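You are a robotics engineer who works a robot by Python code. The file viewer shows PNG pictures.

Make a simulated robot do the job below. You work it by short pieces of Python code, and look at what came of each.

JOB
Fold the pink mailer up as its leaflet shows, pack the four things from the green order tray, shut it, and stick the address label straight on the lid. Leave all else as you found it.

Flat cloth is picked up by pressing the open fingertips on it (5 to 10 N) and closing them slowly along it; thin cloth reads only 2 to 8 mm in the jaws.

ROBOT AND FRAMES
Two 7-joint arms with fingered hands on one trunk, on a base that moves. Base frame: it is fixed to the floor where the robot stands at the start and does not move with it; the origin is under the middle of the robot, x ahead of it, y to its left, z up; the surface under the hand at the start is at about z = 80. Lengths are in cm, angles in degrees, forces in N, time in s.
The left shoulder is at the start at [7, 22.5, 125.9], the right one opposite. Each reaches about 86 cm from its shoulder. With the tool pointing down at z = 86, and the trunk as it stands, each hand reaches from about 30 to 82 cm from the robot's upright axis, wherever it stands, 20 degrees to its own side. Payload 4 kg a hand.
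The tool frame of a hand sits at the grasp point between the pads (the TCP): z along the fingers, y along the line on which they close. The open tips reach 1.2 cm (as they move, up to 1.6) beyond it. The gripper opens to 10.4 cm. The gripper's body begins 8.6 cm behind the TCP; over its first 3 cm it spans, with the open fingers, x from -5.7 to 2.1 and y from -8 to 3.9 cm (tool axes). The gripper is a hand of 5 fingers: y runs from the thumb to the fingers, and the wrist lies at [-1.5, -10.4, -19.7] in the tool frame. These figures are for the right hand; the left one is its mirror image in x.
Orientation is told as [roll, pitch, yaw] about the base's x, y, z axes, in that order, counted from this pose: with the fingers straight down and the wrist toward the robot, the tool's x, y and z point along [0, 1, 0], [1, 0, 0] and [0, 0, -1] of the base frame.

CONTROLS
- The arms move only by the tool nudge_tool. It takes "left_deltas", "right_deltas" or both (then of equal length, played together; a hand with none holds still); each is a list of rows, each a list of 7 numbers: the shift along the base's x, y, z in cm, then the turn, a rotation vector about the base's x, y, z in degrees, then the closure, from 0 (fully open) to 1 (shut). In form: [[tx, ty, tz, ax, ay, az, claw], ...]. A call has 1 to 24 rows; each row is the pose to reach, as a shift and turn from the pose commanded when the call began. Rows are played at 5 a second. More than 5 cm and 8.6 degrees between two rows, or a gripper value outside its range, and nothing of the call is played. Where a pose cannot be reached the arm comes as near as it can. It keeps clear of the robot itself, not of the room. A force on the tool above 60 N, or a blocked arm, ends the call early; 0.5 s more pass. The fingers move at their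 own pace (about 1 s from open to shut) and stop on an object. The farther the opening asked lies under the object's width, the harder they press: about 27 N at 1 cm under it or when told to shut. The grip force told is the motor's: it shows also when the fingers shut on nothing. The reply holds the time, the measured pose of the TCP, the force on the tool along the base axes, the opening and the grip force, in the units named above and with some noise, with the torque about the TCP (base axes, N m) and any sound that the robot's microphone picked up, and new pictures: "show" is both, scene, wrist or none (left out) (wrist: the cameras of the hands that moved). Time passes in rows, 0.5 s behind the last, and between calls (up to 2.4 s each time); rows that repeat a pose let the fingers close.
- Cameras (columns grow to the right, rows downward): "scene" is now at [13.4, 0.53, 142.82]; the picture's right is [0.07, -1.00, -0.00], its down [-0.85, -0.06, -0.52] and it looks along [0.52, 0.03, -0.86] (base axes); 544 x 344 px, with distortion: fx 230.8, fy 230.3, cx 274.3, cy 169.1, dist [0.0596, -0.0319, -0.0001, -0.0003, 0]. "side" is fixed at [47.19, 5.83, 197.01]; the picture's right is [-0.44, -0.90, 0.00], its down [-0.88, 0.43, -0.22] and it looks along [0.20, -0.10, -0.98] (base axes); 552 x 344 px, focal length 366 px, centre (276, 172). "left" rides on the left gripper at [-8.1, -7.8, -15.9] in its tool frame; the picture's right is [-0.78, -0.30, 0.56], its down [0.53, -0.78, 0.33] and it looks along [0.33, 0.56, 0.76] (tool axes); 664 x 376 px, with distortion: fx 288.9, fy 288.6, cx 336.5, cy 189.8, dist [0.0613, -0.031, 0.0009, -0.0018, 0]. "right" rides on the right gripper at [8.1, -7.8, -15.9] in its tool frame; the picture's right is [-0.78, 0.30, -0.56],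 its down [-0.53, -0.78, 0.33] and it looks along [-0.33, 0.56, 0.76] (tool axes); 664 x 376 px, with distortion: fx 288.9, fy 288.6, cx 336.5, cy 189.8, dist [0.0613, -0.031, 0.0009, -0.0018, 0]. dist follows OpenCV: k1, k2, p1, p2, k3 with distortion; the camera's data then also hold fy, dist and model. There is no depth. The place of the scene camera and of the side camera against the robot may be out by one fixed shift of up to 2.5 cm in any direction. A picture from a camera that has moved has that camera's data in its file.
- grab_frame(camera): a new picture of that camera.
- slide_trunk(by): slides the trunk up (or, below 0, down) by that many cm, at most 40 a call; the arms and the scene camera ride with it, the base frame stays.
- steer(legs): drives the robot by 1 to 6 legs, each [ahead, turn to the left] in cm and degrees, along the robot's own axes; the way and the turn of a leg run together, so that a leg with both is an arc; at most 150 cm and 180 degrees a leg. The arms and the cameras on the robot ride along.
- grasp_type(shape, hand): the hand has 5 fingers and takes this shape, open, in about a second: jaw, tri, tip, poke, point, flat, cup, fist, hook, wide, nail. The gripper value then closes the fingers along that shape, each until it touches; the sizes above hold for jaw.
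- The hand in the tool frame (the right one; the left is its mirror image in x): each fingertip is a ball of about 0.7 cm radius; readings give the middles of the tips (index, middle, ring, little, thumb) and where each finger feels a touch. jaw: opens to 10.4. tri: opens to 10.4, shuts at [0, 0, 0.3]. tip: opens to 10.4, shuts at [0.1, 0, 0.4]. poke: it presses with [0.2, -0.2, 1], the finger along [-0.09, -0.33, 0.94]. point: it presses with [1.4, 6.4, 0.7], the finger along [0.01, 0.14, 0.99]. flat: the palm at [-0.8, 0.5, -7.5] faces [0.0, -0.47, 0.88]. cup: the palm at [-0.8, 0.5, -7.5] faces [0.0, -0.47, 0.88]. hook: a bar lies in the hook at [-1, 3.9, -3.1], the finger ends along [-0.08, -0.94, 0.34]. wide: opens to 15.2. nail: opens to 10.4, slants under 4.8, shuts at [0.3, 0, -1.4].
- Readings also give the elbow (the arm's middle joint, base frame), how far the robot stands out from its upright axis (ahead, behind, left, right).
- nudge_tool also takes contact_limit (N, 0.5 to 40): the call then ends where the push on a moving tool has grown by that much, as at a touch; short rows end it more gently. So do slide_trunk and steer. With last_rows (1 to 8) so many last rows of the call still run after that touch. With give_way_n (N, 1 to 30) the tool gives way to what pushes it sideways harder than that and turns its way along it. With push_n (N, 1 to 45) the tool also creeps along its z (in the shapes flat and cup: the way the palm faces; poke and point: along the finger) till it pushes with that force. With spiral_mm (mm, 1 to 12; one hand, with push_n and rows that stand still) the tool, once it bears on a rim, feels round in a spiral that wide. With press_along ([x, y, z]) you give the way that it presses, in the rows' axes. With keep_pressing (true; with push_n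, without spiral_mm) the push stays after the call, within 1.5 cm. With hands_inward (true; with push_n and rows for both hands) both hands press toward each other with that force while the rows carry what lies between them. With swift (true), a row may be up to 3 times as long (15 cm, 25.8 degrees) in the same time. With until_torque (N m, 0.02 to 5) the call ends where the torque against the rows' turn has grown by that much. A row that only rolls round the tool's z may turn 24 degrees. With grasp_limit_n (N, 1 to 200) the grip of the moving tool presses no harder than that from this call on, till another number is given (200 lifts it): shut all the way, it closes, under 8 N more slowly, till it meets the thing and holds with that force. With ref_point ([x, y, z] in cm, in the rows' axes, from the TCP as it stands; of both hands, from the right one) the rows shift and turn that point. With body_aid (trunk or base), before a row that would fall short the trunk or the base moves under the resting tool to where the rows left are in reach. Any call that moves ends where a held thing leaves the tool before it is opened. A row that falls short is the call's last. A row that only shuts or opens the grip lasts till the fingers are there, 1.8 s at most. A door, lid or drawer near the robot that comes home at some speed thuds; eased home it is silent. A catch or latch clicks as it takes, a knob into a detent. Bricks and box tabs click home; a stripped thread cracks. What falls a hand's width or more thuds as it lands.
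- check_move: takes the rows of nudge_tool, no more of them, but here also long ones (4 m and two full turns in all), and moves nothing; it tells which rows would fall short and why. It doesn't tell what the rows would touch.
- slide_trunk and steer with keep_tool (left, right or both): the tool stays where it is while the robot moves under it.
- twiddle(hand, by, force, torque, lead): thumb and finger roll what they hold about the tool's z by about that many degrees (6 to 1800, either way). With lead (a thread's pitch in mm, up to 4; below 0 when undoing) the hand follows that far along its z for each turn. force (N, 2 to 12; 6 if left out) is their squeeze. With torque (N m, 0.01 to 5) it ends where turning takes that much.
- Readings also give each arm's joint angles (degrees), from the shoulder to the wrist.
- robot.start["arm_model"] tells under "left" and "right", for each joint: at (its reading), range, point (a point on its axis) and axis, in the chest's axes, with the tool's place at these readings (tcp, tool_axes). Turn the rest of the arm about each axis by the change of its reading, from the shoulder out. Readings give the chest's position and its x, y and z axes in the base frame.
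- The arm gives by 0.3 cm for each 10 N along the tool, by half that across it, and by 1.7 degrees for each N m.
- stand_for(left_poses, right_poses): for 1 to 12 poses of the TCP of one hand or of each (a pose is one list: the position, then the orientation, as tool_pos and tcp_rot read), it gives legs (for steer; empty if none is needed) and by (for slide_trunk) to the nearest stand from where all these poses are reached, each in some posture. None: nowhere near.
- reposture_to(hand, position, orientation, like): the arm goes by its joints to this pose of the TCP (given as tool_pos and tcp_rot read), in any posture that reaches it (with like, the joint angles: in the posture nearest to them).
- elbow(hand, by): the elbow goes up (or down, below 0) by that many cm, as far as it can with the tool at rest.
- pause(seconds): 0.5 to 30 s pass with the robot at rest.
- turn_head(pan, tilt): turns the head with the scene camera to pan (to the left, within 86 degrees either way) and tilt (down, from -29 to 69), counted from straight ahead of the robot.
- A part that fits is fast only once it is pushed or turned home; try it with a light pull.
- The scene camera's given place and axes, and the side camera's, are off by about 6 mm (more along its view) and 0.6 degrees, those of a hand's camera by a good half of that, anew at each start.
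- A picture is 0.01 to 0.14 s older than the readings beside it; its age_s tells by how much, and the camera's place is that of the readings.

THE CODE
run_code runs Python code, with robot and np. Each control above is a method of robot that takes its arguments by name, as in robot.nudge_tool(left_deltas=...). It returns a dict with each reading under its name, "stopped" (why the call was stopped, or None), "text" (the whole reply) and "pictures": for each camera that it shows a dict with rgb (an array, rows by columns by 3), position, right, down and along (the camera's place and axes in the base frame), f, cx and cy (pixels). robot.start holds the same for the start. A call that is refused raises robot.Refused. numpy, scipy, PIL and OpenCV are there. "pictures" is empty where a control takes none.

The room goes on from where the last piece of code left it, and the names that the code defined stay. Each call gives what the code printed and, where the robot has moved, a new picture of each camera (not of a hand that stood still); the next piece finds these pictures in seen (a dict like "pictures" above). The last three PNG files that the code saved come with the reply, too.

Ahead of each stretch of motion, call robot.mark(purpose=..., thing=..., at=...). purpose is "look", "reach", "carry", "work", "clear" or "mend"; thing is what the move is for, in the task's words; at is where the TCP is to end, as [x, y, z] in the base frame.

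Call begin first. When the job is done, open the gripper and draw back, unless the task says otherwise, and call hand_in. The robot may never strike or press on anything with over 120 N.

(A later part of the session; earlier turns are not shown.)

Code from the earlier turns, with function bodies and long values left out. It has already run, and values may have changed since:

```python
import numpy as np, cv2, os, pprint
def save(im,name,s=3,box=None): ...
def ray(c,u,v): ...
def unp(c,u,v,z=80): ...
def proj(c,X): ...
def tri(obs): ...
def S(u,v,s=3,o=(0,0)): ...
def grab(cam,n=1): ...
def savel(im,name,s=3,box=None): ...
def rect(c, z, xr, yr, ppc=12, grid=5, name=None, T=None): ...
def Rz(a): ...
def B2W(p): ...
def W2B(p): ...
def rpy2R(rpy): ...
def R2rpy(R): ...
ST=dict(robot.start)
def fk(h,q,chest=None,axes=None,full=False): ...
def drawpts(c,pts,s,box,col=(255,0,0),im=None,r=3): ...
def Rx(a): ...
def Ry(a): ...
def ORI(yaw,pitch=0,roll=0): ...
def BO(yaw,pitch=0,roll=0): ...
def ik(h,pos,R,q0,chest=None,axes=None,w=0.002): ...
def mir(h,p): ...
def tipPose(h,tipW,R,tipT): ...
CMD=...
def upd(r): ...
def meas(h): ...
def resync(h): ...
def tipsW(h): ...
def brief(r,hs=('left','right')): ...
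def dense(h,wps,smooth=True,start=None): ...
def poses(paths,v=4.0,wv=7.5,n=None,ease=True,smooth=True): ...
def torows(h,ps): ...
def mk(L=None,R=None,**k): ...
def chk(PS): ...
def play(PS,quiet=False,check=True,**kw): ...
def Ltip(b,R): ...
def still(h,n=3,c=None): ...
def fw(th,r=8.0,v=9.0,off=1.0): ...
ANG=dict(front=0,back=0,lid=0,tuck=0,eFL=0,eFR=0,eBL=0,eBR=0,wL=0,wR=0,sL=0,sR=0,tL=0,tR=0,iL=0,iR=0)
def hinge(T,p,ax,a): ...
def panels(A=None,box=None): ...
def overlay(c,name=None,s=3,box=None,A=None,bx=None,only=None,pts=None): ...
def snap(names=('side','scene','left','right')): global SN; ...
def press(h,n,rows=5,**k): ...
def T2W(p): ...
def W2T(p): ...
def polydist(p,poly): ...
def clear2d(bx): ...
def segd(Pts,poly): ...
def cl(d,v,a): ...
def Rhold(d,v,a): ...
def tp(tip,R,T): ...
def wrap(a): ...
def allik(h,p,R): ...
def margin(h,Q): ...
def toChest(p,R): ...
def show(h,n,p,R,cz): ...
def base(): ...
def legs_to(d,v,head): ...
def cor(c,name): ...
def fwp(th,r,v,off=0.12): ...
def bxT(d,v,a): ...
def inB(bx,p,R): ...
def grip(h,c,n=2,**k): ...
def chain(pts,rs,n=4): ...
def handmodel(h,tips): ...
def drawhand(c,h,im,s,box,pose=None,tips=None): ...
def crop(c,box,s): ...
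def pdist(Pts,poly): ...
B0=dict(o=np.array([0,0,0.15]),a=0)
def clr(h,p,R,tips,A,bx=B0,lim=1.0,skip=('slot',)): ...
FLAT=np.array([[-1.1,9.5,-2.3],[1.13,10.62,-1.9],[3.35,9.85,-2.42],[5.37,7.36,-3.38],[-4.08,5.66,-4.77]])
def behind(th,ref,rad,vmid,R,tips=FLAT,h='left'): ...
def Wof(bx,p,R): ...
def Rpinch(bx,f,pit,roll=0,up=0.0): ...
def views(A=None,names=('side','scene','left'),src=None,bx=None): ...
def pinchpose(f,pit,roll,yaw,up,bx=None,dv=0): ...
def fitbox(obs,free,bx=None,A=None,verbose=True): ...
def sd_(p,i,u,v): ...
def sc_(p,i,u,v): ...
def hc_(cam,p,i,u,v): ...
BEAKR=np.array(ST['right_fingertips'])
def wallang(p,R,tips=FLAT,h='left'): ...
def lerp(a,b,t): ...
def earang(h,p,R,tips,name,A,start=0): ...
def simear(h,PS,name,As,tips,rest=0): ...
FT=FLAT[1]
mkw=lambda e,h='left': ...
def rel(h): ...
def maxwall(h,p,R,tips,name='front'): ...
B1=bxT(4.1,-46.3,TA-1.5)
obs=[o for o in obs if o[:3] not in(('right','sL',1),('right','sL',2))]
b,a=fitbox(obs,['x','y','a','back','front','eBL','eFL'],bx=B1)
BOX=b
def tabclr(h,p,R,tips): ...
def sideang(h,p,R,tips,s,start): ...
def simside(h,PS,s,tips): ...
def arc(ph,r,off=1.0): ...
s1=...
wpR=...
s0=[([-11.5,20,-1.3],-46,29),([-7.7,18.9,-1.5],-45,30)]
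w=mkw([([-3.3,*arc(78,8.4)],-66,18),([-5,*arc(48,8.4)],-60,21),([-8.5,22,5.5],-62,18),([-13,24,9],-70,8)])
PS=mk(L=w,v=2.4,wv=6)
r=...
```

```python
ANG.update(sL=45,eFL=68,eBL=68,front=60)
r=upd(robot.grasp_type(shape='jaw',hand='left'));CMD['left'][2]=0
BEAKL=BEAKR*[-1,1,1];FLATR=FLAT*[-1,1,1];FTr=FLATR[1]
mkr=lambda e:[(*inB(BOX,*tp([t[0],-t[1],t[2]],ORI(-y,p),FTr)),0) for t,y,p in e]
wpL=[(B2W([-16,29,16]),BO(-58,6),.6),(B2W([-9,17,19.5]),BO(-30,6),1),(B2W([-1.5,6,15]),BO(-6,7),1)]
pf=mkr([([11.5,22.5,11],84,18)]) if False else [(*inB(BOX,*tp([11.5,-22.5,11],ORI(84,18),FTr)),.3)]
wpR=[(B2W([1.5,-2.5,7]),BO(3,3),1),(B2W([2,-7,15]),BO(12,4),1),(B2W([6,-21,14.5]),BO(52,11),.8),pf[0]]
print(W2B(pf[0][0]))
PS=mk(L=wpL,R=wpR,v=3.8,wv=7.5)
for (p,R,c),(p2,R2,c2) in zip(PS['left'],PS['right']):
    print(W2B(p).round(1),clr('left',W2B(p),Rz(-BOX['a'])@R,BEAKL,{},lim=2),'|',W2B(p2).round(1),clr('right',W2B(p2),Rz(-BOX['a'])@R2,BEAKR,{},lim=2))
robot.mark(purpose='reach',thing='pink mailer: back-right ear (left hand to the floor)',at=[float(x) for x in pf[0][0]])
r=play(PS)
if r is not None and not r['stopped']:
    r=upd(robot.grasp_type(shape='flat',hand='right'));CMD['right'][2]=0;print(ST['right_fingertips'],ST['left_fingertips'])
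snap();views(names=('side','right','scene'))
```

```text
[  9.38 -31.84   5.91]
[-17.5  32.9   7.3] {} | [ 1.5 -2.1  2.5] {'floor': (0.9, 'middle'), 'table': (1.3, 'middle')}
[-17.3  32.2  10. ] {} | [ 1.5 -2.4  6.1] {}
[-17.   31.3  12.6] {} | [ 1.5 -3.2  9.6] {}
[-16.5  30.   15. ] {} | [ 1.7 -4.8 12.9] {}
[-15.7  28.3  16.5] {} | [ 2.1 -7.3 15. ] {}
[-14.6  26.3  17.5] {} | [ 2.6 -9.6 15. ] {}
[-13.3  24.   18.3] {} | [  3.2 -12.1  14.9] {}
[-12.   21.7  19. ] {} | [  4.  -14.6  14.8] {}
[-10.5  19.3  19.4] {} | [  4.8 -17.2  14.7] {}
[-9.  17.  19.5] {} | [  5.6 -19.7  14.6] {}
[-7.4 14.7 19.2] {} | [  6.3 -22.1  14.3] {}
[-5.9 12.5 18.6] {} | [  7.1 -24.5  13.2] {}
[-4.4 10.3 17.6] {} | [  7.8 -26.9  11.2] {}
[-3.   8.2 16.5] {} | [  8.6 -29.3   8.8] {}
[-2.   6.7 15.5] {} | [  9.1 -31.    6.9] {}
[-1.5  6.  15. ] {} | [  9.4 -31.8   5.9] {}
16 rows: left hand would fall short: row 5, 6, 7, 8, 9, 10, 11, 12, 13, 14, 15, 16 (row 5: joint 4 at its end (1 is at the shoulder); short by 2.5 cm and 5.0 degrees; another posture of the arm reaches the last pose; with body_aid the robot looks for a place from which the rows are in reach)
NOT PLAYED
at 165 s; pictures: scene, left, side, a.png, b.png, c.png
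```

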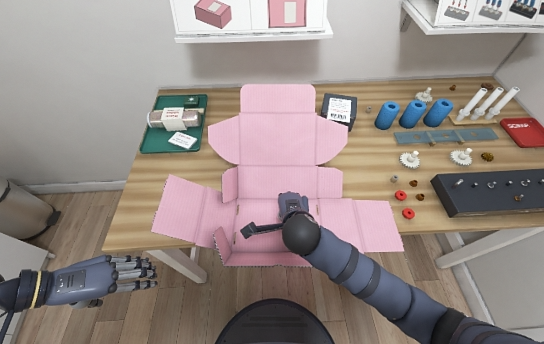

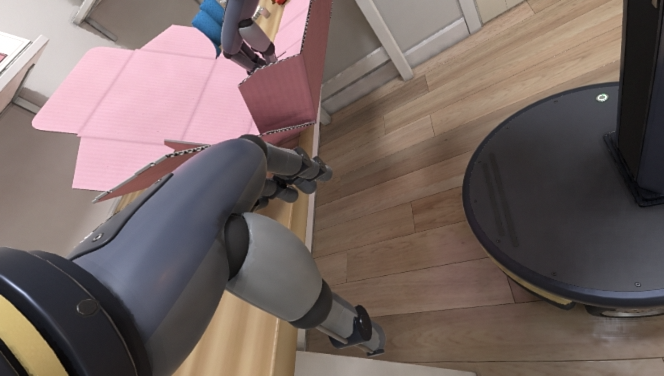

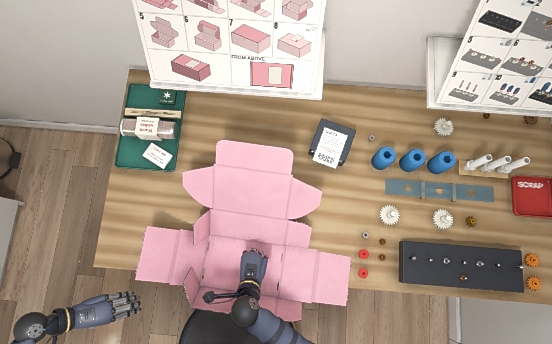

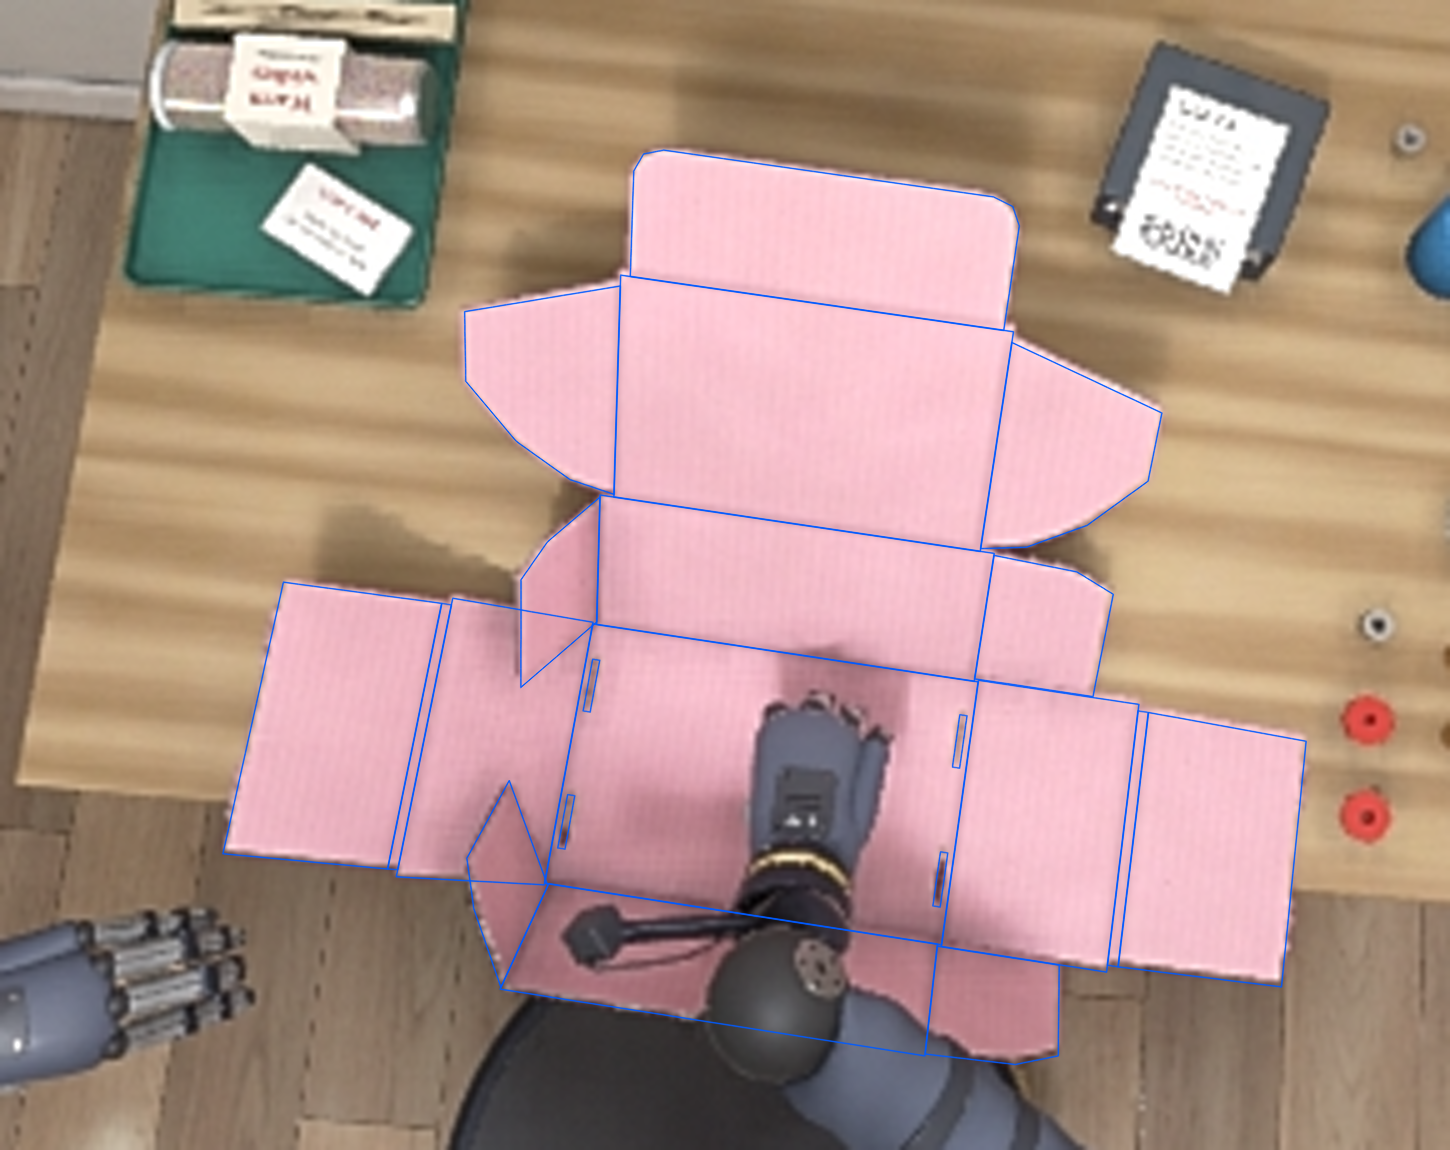

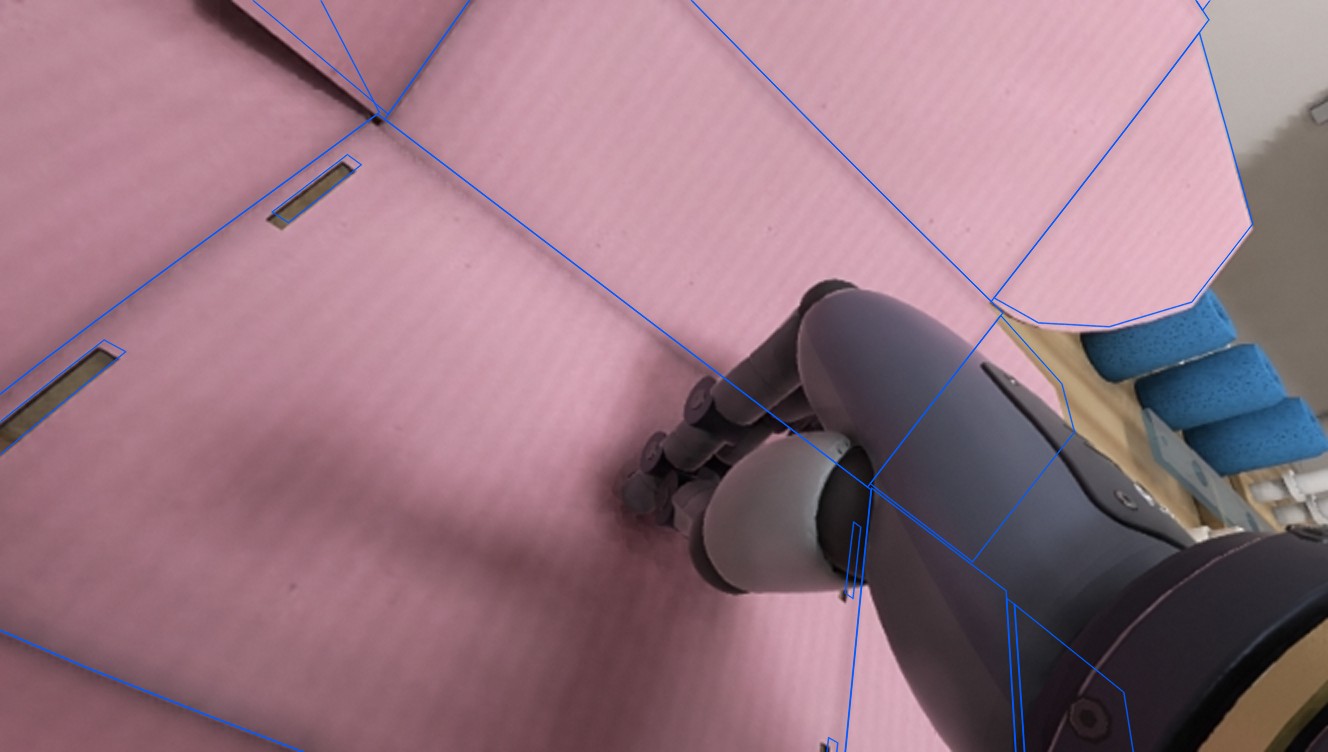

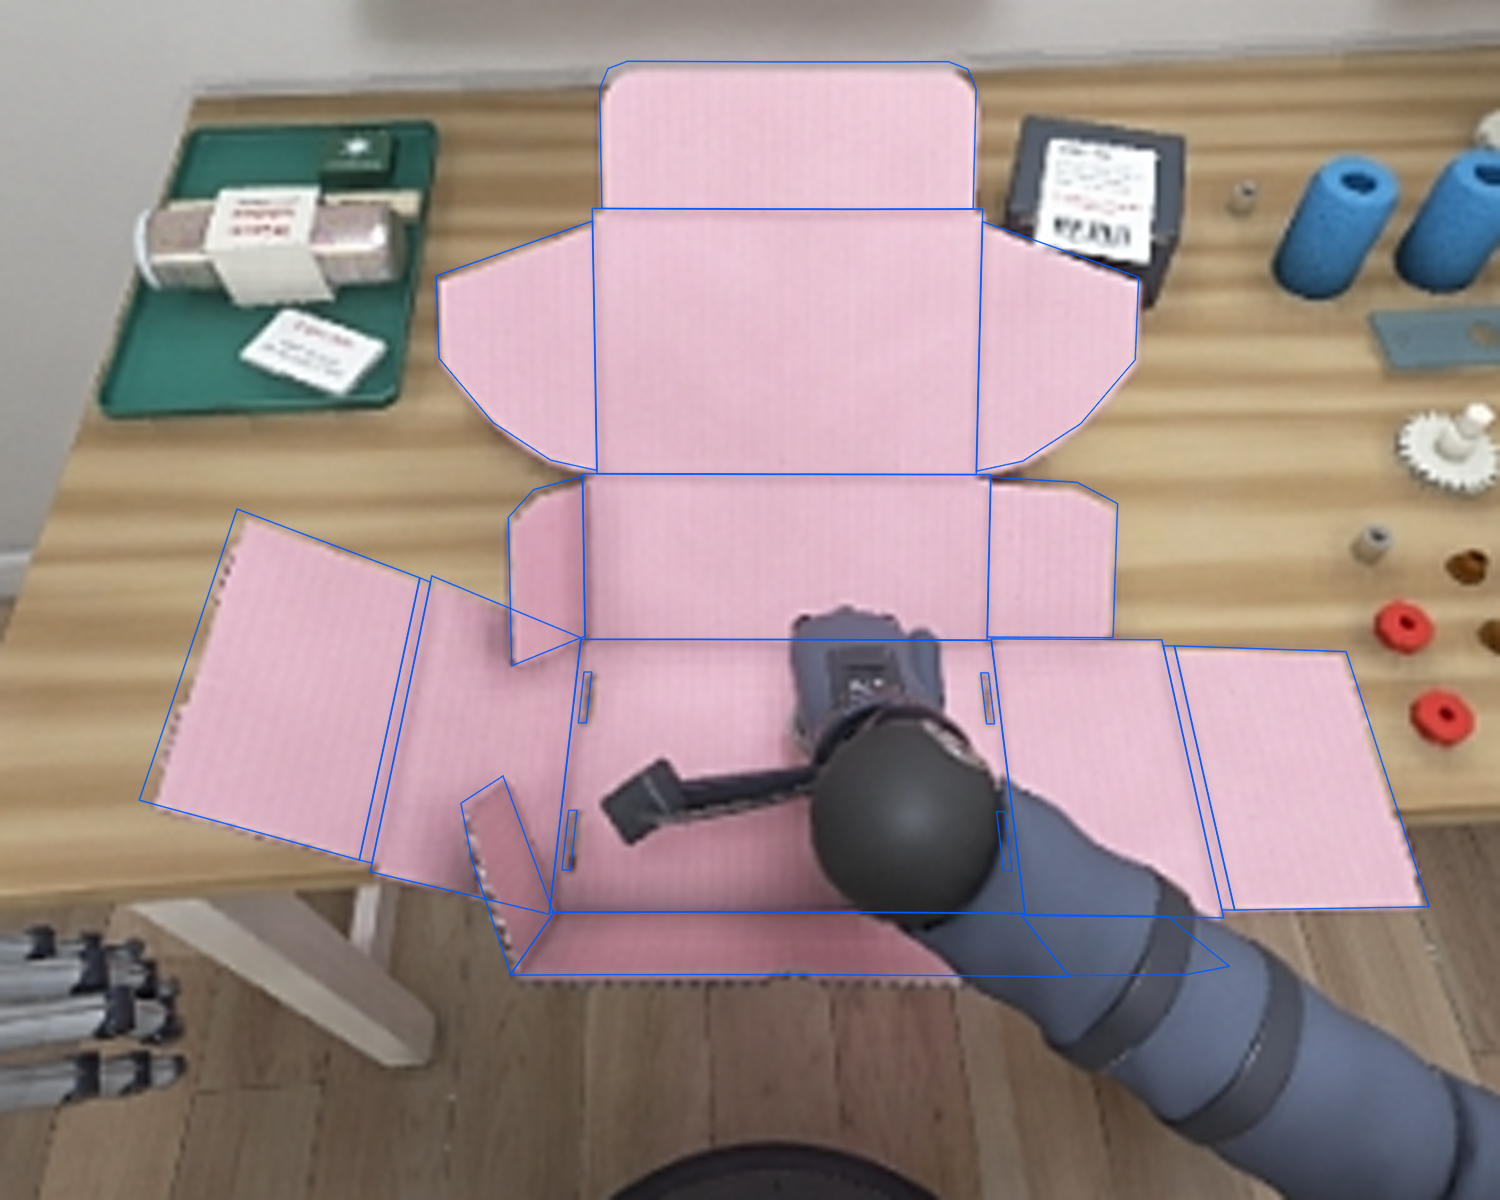

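```python
def ikinfo(h,p,R,dz=0):
    pc,Rc=toChest(p,R);Q=allik(h,pc-[0,0,dz],Rc);Q=Q[Q[:,5]<0] if len(Q) else Q
    Q=Q[Q[:,9]<0] if len(Q) else Q
    if not len(Q): return None
    m=margin(h,Q);i=np.argmax(np.minimum(m,20)-.1*Q[:,9]);return Q[i,:7].round().astype(int).tolist(),int(m[i])
wpL=[(B2W([-12,34,13]),BO(-72,10),.5),(B2W([-3,28,18.5]),BO(-72,14),1),(B2W([2,15,17]),BO(-50,14),1),(B2W([2,6,14]),BO(-18,12),1)]
for w in wpL: print(ikinfo('left',*w[:2]))
chk(mk(L=wpL,v=3.8))
for t,y,p in[([11.5,22.5,11],-84,18),([15,21.3,3.6],-84,19),([15,21.3,3.6],-76,19),([15,21.3,4.2],-70,16),([14,17.2,3.2],-82,19),([10.5,17,3.6],-86,19)]:
    w=mkr([(t,y,p)])[0];print(t,y,ikinfo('right',*w[:2]),W2T(w[0]+w[1]@[-1.5,-10.44,-19.73]).round(1))
```

```text
([-30, 35, 40, 126, 95, -96, -66], 17)
([-5, 39, 22, 124, 92, -95, -48], 19)
([4, 0, 9, 135, 43, -103, -35], 8)
([-3, 0, -28, 137, -8, -86, 7], 6)
16 rows: every row is in reach
[11.5, 22.5, 11] -84 ([20, 39, -3, 73, 93, -95, -87], 20) [  9.6 -94.2  21.6]
[15, 21.3, 3.6] -84 ([29, 29, -3, 50, 82, -94, -102], 21) [ 13.2 -93.4  13.8]
[15, 21.3, 3.6] -76 ([21, 23, 12, 62, 72, -95, -95], 20) [  9.7 -92.6  13.8]
[15, 21.3, 4.2] -70 ([15, 21, 16, 74, 68, -93, -86], 22) [  7.4 -91.2  15.7]
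[14, 17.2, 3.2] -82 ([22, 23, 4, 62, 75, -93, -96], 21) [ 11.6 -89.1  13.4]
[10.5, 17, 3.6] -86 ([18, 27, -1, 68, 82, -93, -95], 21) [  9.9 -89.   13.8]
at 167 s; pictures: scene, side
```

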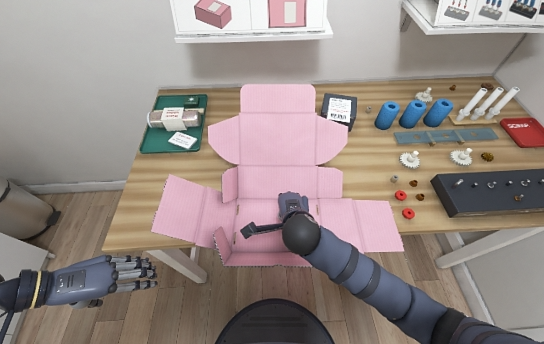

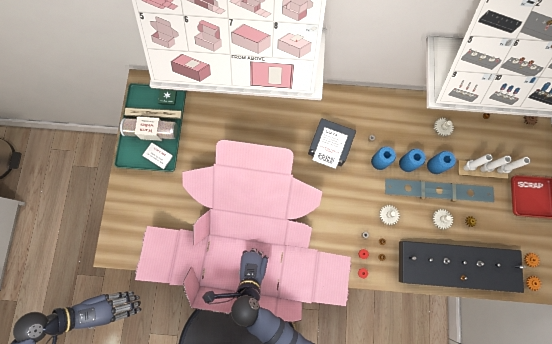

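```python
JAWL=np.array(robot.start['left_fingertips']);JAWR=np.array(robot.start['right_fingertips'])
def tipsAt(h,c): return (JAWL*(1-c)+BEAKL*c) if h=='left' else (JAWR*(1-c)+BEAKR*c)
wpL=[(B2W([-13.5,34.5,13.5]),BO(-72,10),.6),(B2W([-4,29,19]),BO(-72,14),1),(B2W([2,15,17.5]),BO(-50,14),1),(B2W([2,6,14]),BO(-18,12),1)]
PS=mk(L=wpL,R=wpR,v=3.8,wv=7.5)
bad=False
for (p,R,c),(p2,R2,c2) in zip(PS['left'],PS['right']):
    cl=clr('left',W2B(p),Rz(-BOX['a'])@R,tipsAt('left',max(0,c-.25) if c<1 else 1),{},lim=2.5)
    if cl: print(W2B(p).round(1),cl);bad|=min(v[0] for v in cl.values())<.8
if not bad:
  robot.mark(purpose='reach',thing='pink mailer: back-right ear (left hand to the floor)',at=[float(x) for x in pf[0][0]])
  r=play(PS)
  if r is not None and not r['stopped']:
    r=upd(robot.grasp_type(shape='flat',hand='right'));CMD['right'][2]=0;print(ST['right_fingertips'],ST['left_fingertips'])
snap();views(names=('side','right','left'))
```

```text
16 rows: every row is in reach
 > left joints allow a turn about the tool's z of: [270.0, -60.0]
 > right joints allow a turn about the tool's z of: [230.0, -100.0]
left pos [54.17, 19.69, 94.32] B [ 2.4  5.9 14.2] rot [-0.3, -12.2, -52.3] F [-0.4, 0.2, 0.3] w 0.02 g 26.7 q [13, 21, -43, 137, -1, -88, 34]
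right pos [38.81, -15.68, 85.85] B [  9.6 -31.9   5.7] rot [0.2, -17.3, 49.5] F [0.6, 0.3, 0.3] w 7.21 g 0.1 q [23, 49, -20, 73, 107, -84, -89]
[[1.09, 9.4, -2.21], [-1.15, 10.0, -1.35], [-3.2, 9.19, -1.76], [-5.34, 7.41, -3.3], [4.48, 5.34, -4.48]] [[-0.67, 0.39, 0.43], [0.91, 0.19, 0.37], [2.87, 0.41, -0.03], [4.18, 0.57, -1.18], [-0.02, -0.1, 0.12]]
at 172 s; pictures: scene, right, left, side, a.png, b.png, c.png
```

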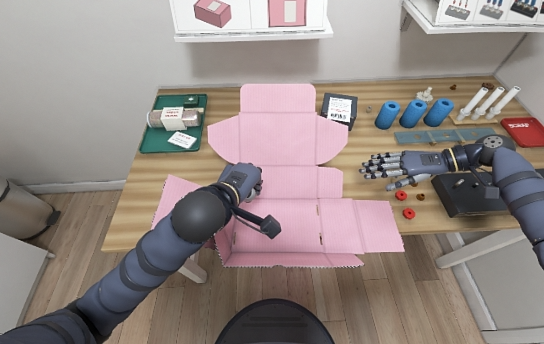

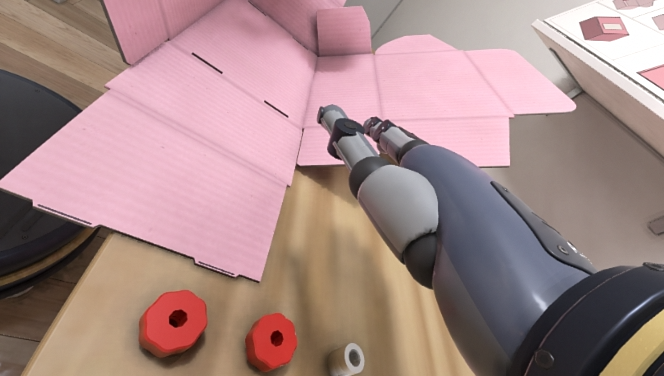

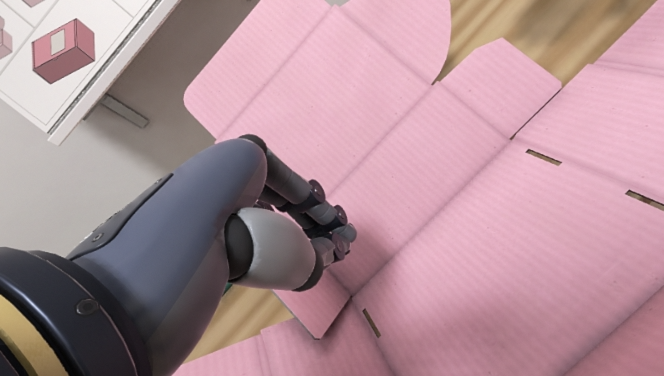

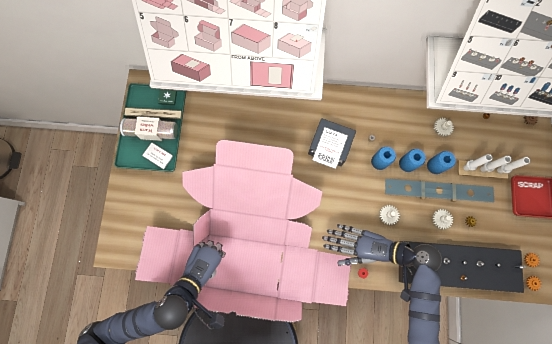

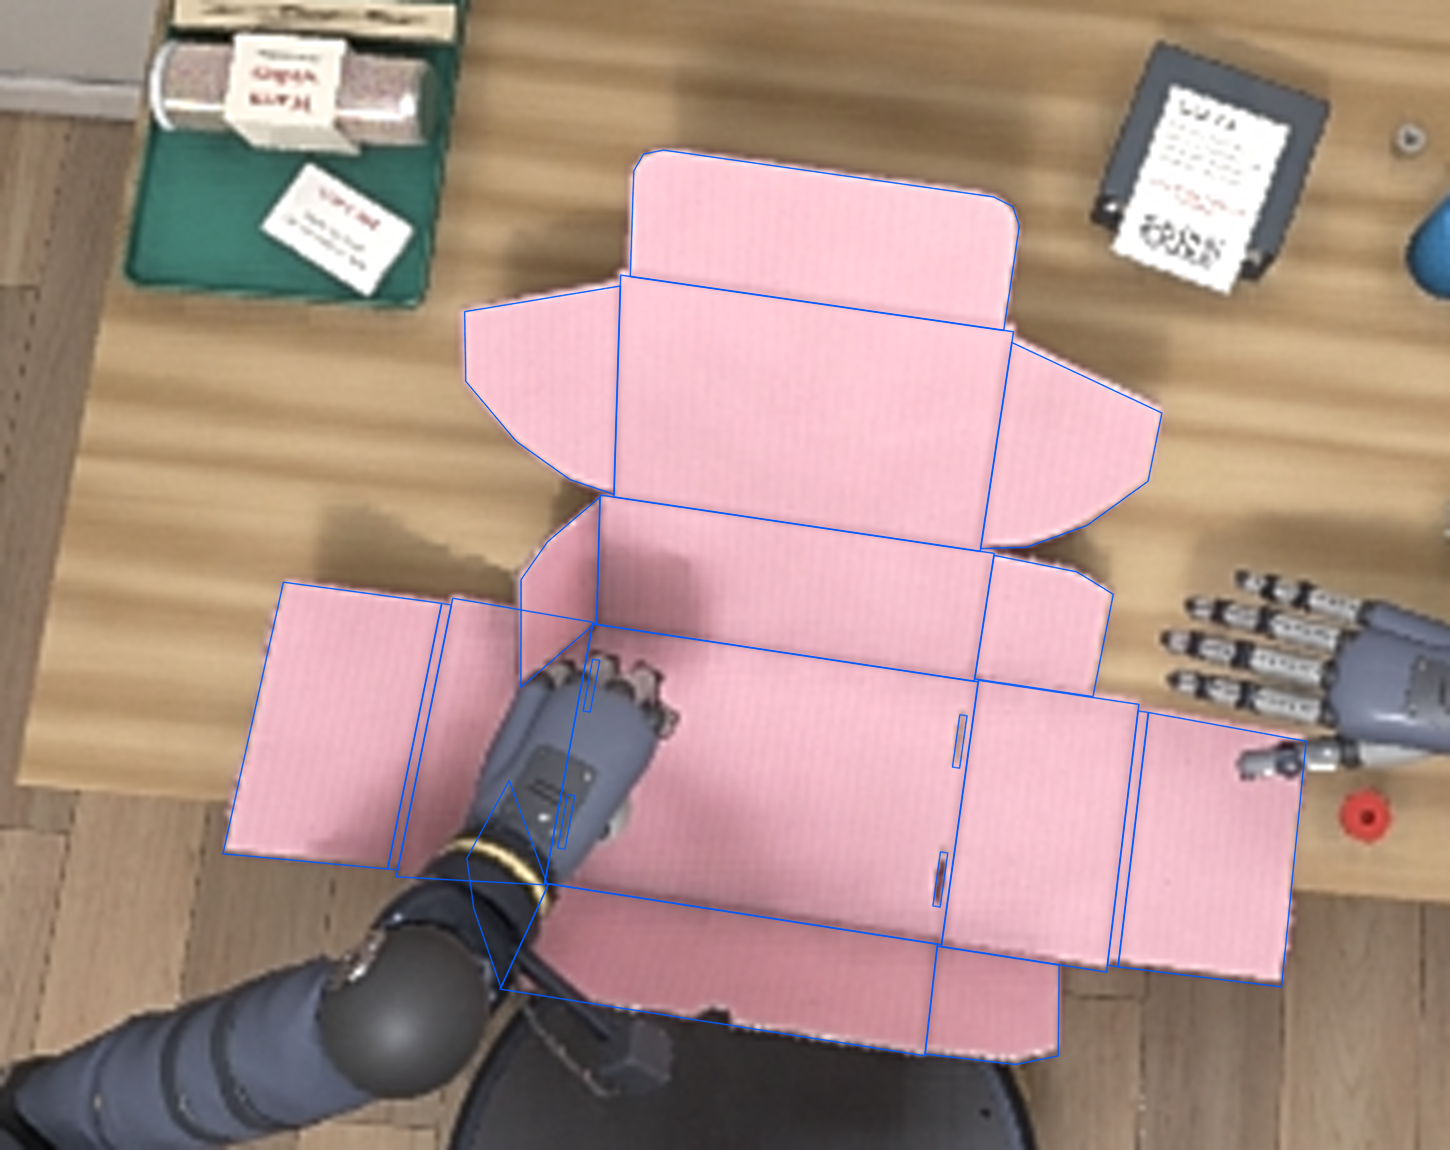

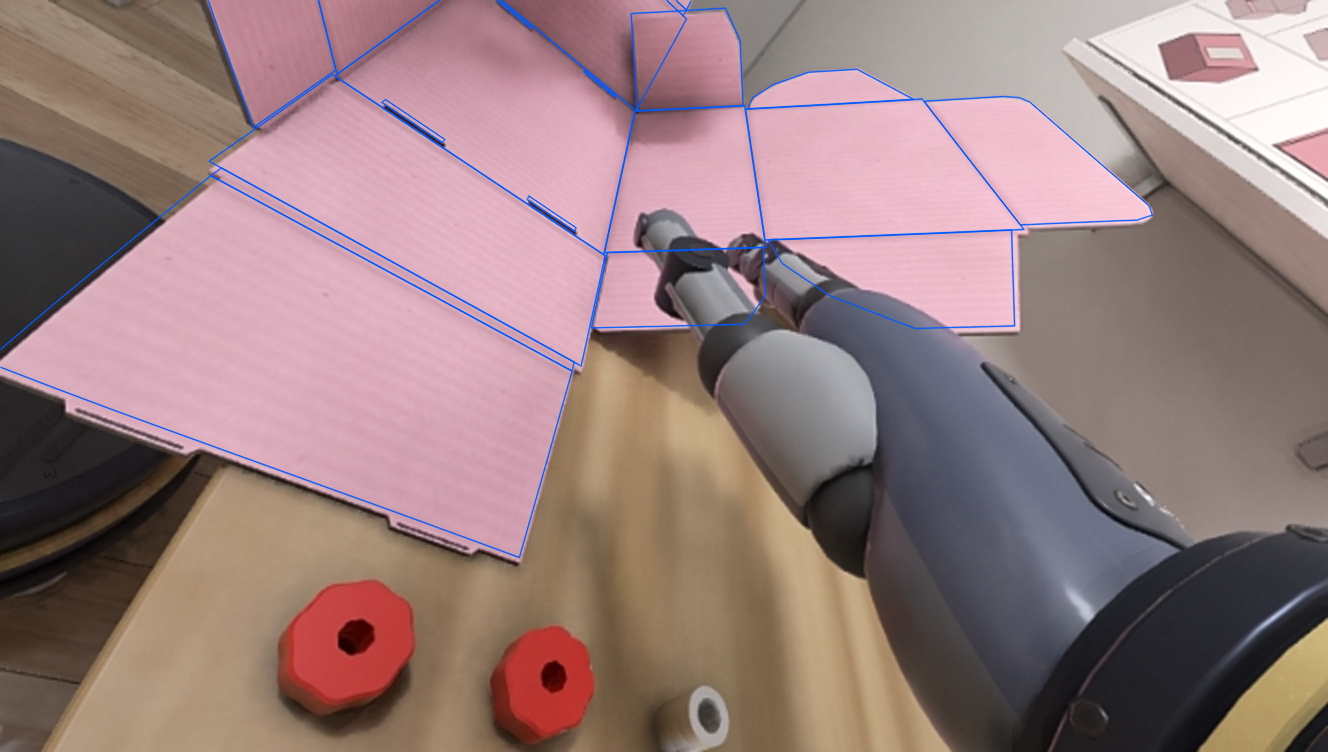

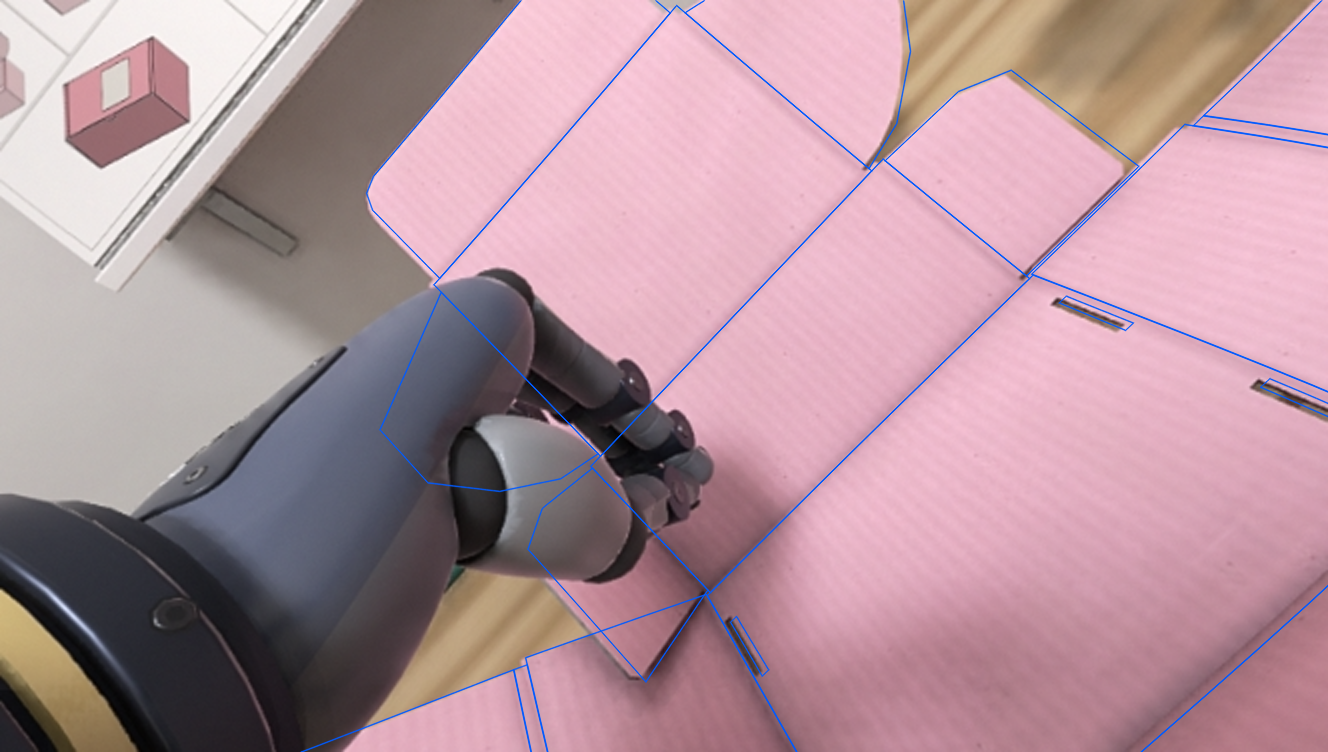

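```python
wpL=[(B2W([.6,4,8]),BO(-8,11),1),(B2W([0,3.5,2.2]),BO(-5,12),1),(B2W([0,3.5,0.2]),BO(-5,12),1)]
ea=[([14.5,22,5.2],-84,19),([16,20.5,3.3],-84,19),([15.4,17.6,2.9],-85,19)]
eb=[([12,17.4,3.0],-86,19),([9.2,17.0,4.2],-88,19),([6.3,16,6.0],-90,19),([4.3,13.8,6.9],-90,18),([4.3,11,7.1],-90,18),([5.9,8.2,7.1],-90,18)]
PS=mk(L=wpL,R=mkr(ea),v=2.4,wv=6)
for (p,R,c),(p2,R2,c2) in zip(PS['left'],PS['right']):
    print(W2B(p).round(1),clr('left',W2B(p),Rz(-BOX['a'])@R,BEAKL,{},lim=1),'|',clr('right',W2B(p2),Rz(-BOX['a'])@R2,FLATR,{},lim=1.5))
robot.mark(purpose='reach',thing='pink mailer: back-right ear',at=[float(x) for x in mkr(ea)[-1][0]])
r=play(PS);print(ST['right_fingertips'])
PS=mk(R=mkr(eb),v=1.7,wv=5);chk(PS)
simear('right',PS,'eBR',[dict(back=42),dict(back=62),dict(back=80)],FLATR)
```

```text
[ 1.7  5.5 12.9] {} | {}
[ 1.2  4.7 10.9] {} | {}
[0.7 4.2 8.9] {} | {}
[0.4 3.8 6.8] {} | {}
[0.1 3.6 4.7] {} | {}
[0.  3.5 2.6] {} | {'eBR': (1.2, 'index')}
[0.  3.5 1. ] {'floor': (-0.6, 'middle'), 'table': (-0.2, 'middle')} | {'eBR': (0.4, 'index')}
[0.  3.5 0.2] {'floor': (-0.9, 'middle'), 'table': (-1.0, 'middle')} | {'eBR': (-0.0, 'index')}
8 rows: every row is in reach
 > left joints allow a turn about the tool's z of: [310.0, -50.0]
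 > right joints allow a turn about the tool's z of: [280.0, -80.0]
left pos [50.72, 18.87, 81.31] B [-0.   3.3  1.2] rot [-0.4, -12.9, -39.5] F [-0.1, 3.2, 17.3] w 0.02 g 26.8 q [-1, 17, -53, 120, -29, -73, 52]
right pos [44.84, -14.12, 77.61] B [ 13.7 -27.2  -2.5] rot [0.1, -18.4, 50.5] F [-0.2, -0.5, 0.0] w 0.0 g 0.1 q [32, 35, -26, 51, 100, -82, -101]
[[1.2, 9.59, -2.4], [-1.13, 10.59, -1.84], [-3.3, 9.72, -2.42], [-5.53, 7.4, -3.34], [4.18, 5.61, -4.76]]
13 rows: every row is in reach
[ 14.4 -17.6   2.9]  | 6 index {} | 0 - {} | 0 - {}
[ 12.7 -17.5   3. ]  | 14 index {} | 4 index {} | 0 - {}
[ 11.  -17.3   3.2]  | 24 index {} | 16 index {} | 8 index {}
[  9.5 -17.1   4. ]  | 36 index {} | 30 index {} | 22 index {}
[  8.  -16.7   4.9]  | 48 index {} | 44 index {} | 36 index {}
[  6.7 -16.2   5.8]  | 60 middle {} | 54 index {} | 48 index {}
[  5.5 -15.3   6.4]  | 72 middle {} | 68 middle {} | 62 middle {}
[  4.5 -14.1   6.9]  | 84 middle {} | 82 middle {} | 78 middle {}
[  4.  -12.6   7. ]  | 94 middle {} | 96 middle {} | 96 middle {}
[  4.3 -11.1   7.1]  | 106 middle {} | 110 middle {} | 116 ring {}
[ 4.9 -9.6  7.1]  | 118 middle {} | 126 ring {} | 152 ring {'back': (0.2, 'little')}
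[ 5.5 -8.6  7.1]  | 126 ring {} | 142 ring {} | 174 little {'back': (-0.2, 'little')}
[ 5.9 -8.2  7.1]  | 132 ring {} | 150 little {'back': (0.5, 'little')} | 174 ring {'back': (-0.1, 'little'), 'wR': (0.3, 'little')}
at 175 s; pictures: scene, right, left, side
```

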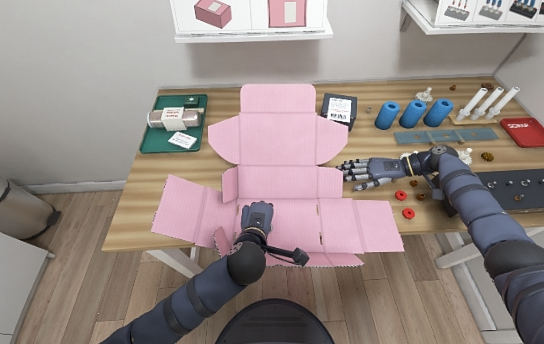

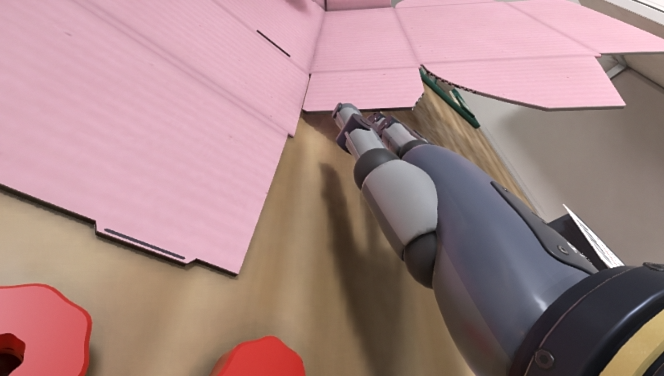

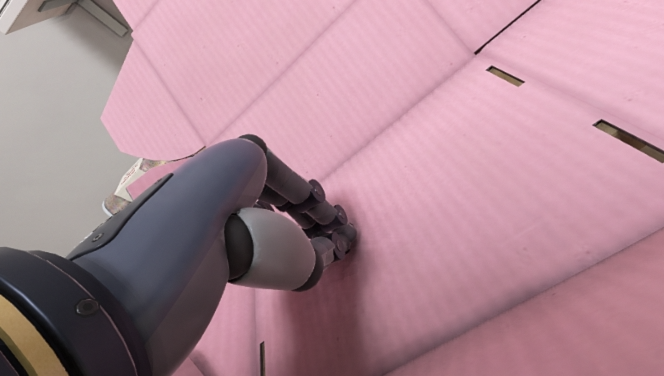

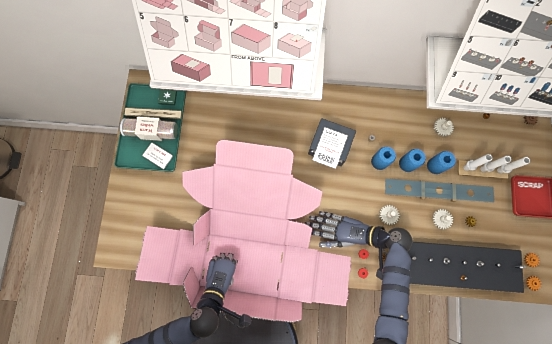

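```python
robot.mark(purpose='work',thing='pink mailer: fold the back-right ear in',at=[float(x) for x in mkr(eb)[-1][0]])
r=play(PS,contact_limit=7);brief(r,['left'])
snap();views(A=dict(eBR=132),names=('side','right','left'))
```

```text
13 rows: every row is in reach
 > right_touch: [-, -, [-3.81, 10.45, -2.28], -, -]
 > right joints allow a turn about the tool's z of: [170.0, -130.0]
right pos [42.72, -1.22, 81.84] B [  4.7 -17.8   1.7] rot [0.2, -17.4, 55.4] F [-1.2, -1.0, -0.7] w 9.61 g 0.1 q [16, 41, -27, 90, 97, -73, -80]
 > right_touch: [-, -, [-3.81, 10.45, -2.28], -, -]
 > right joints allow a turn about the tool's z of: [170.0, -130.0]
left pos [50.72, 18.85, 81.3] B [-0.   3.3  1.1] rot [-0.3, -12.9, -39.5] F [0.7, 4.0, 16.8] w 0.02 g 27.2 q [-1, 17, -53, 119, -29, -73, 52]
at 183 s; pictures: scene, right, side, a.png, b.png, c.png
```

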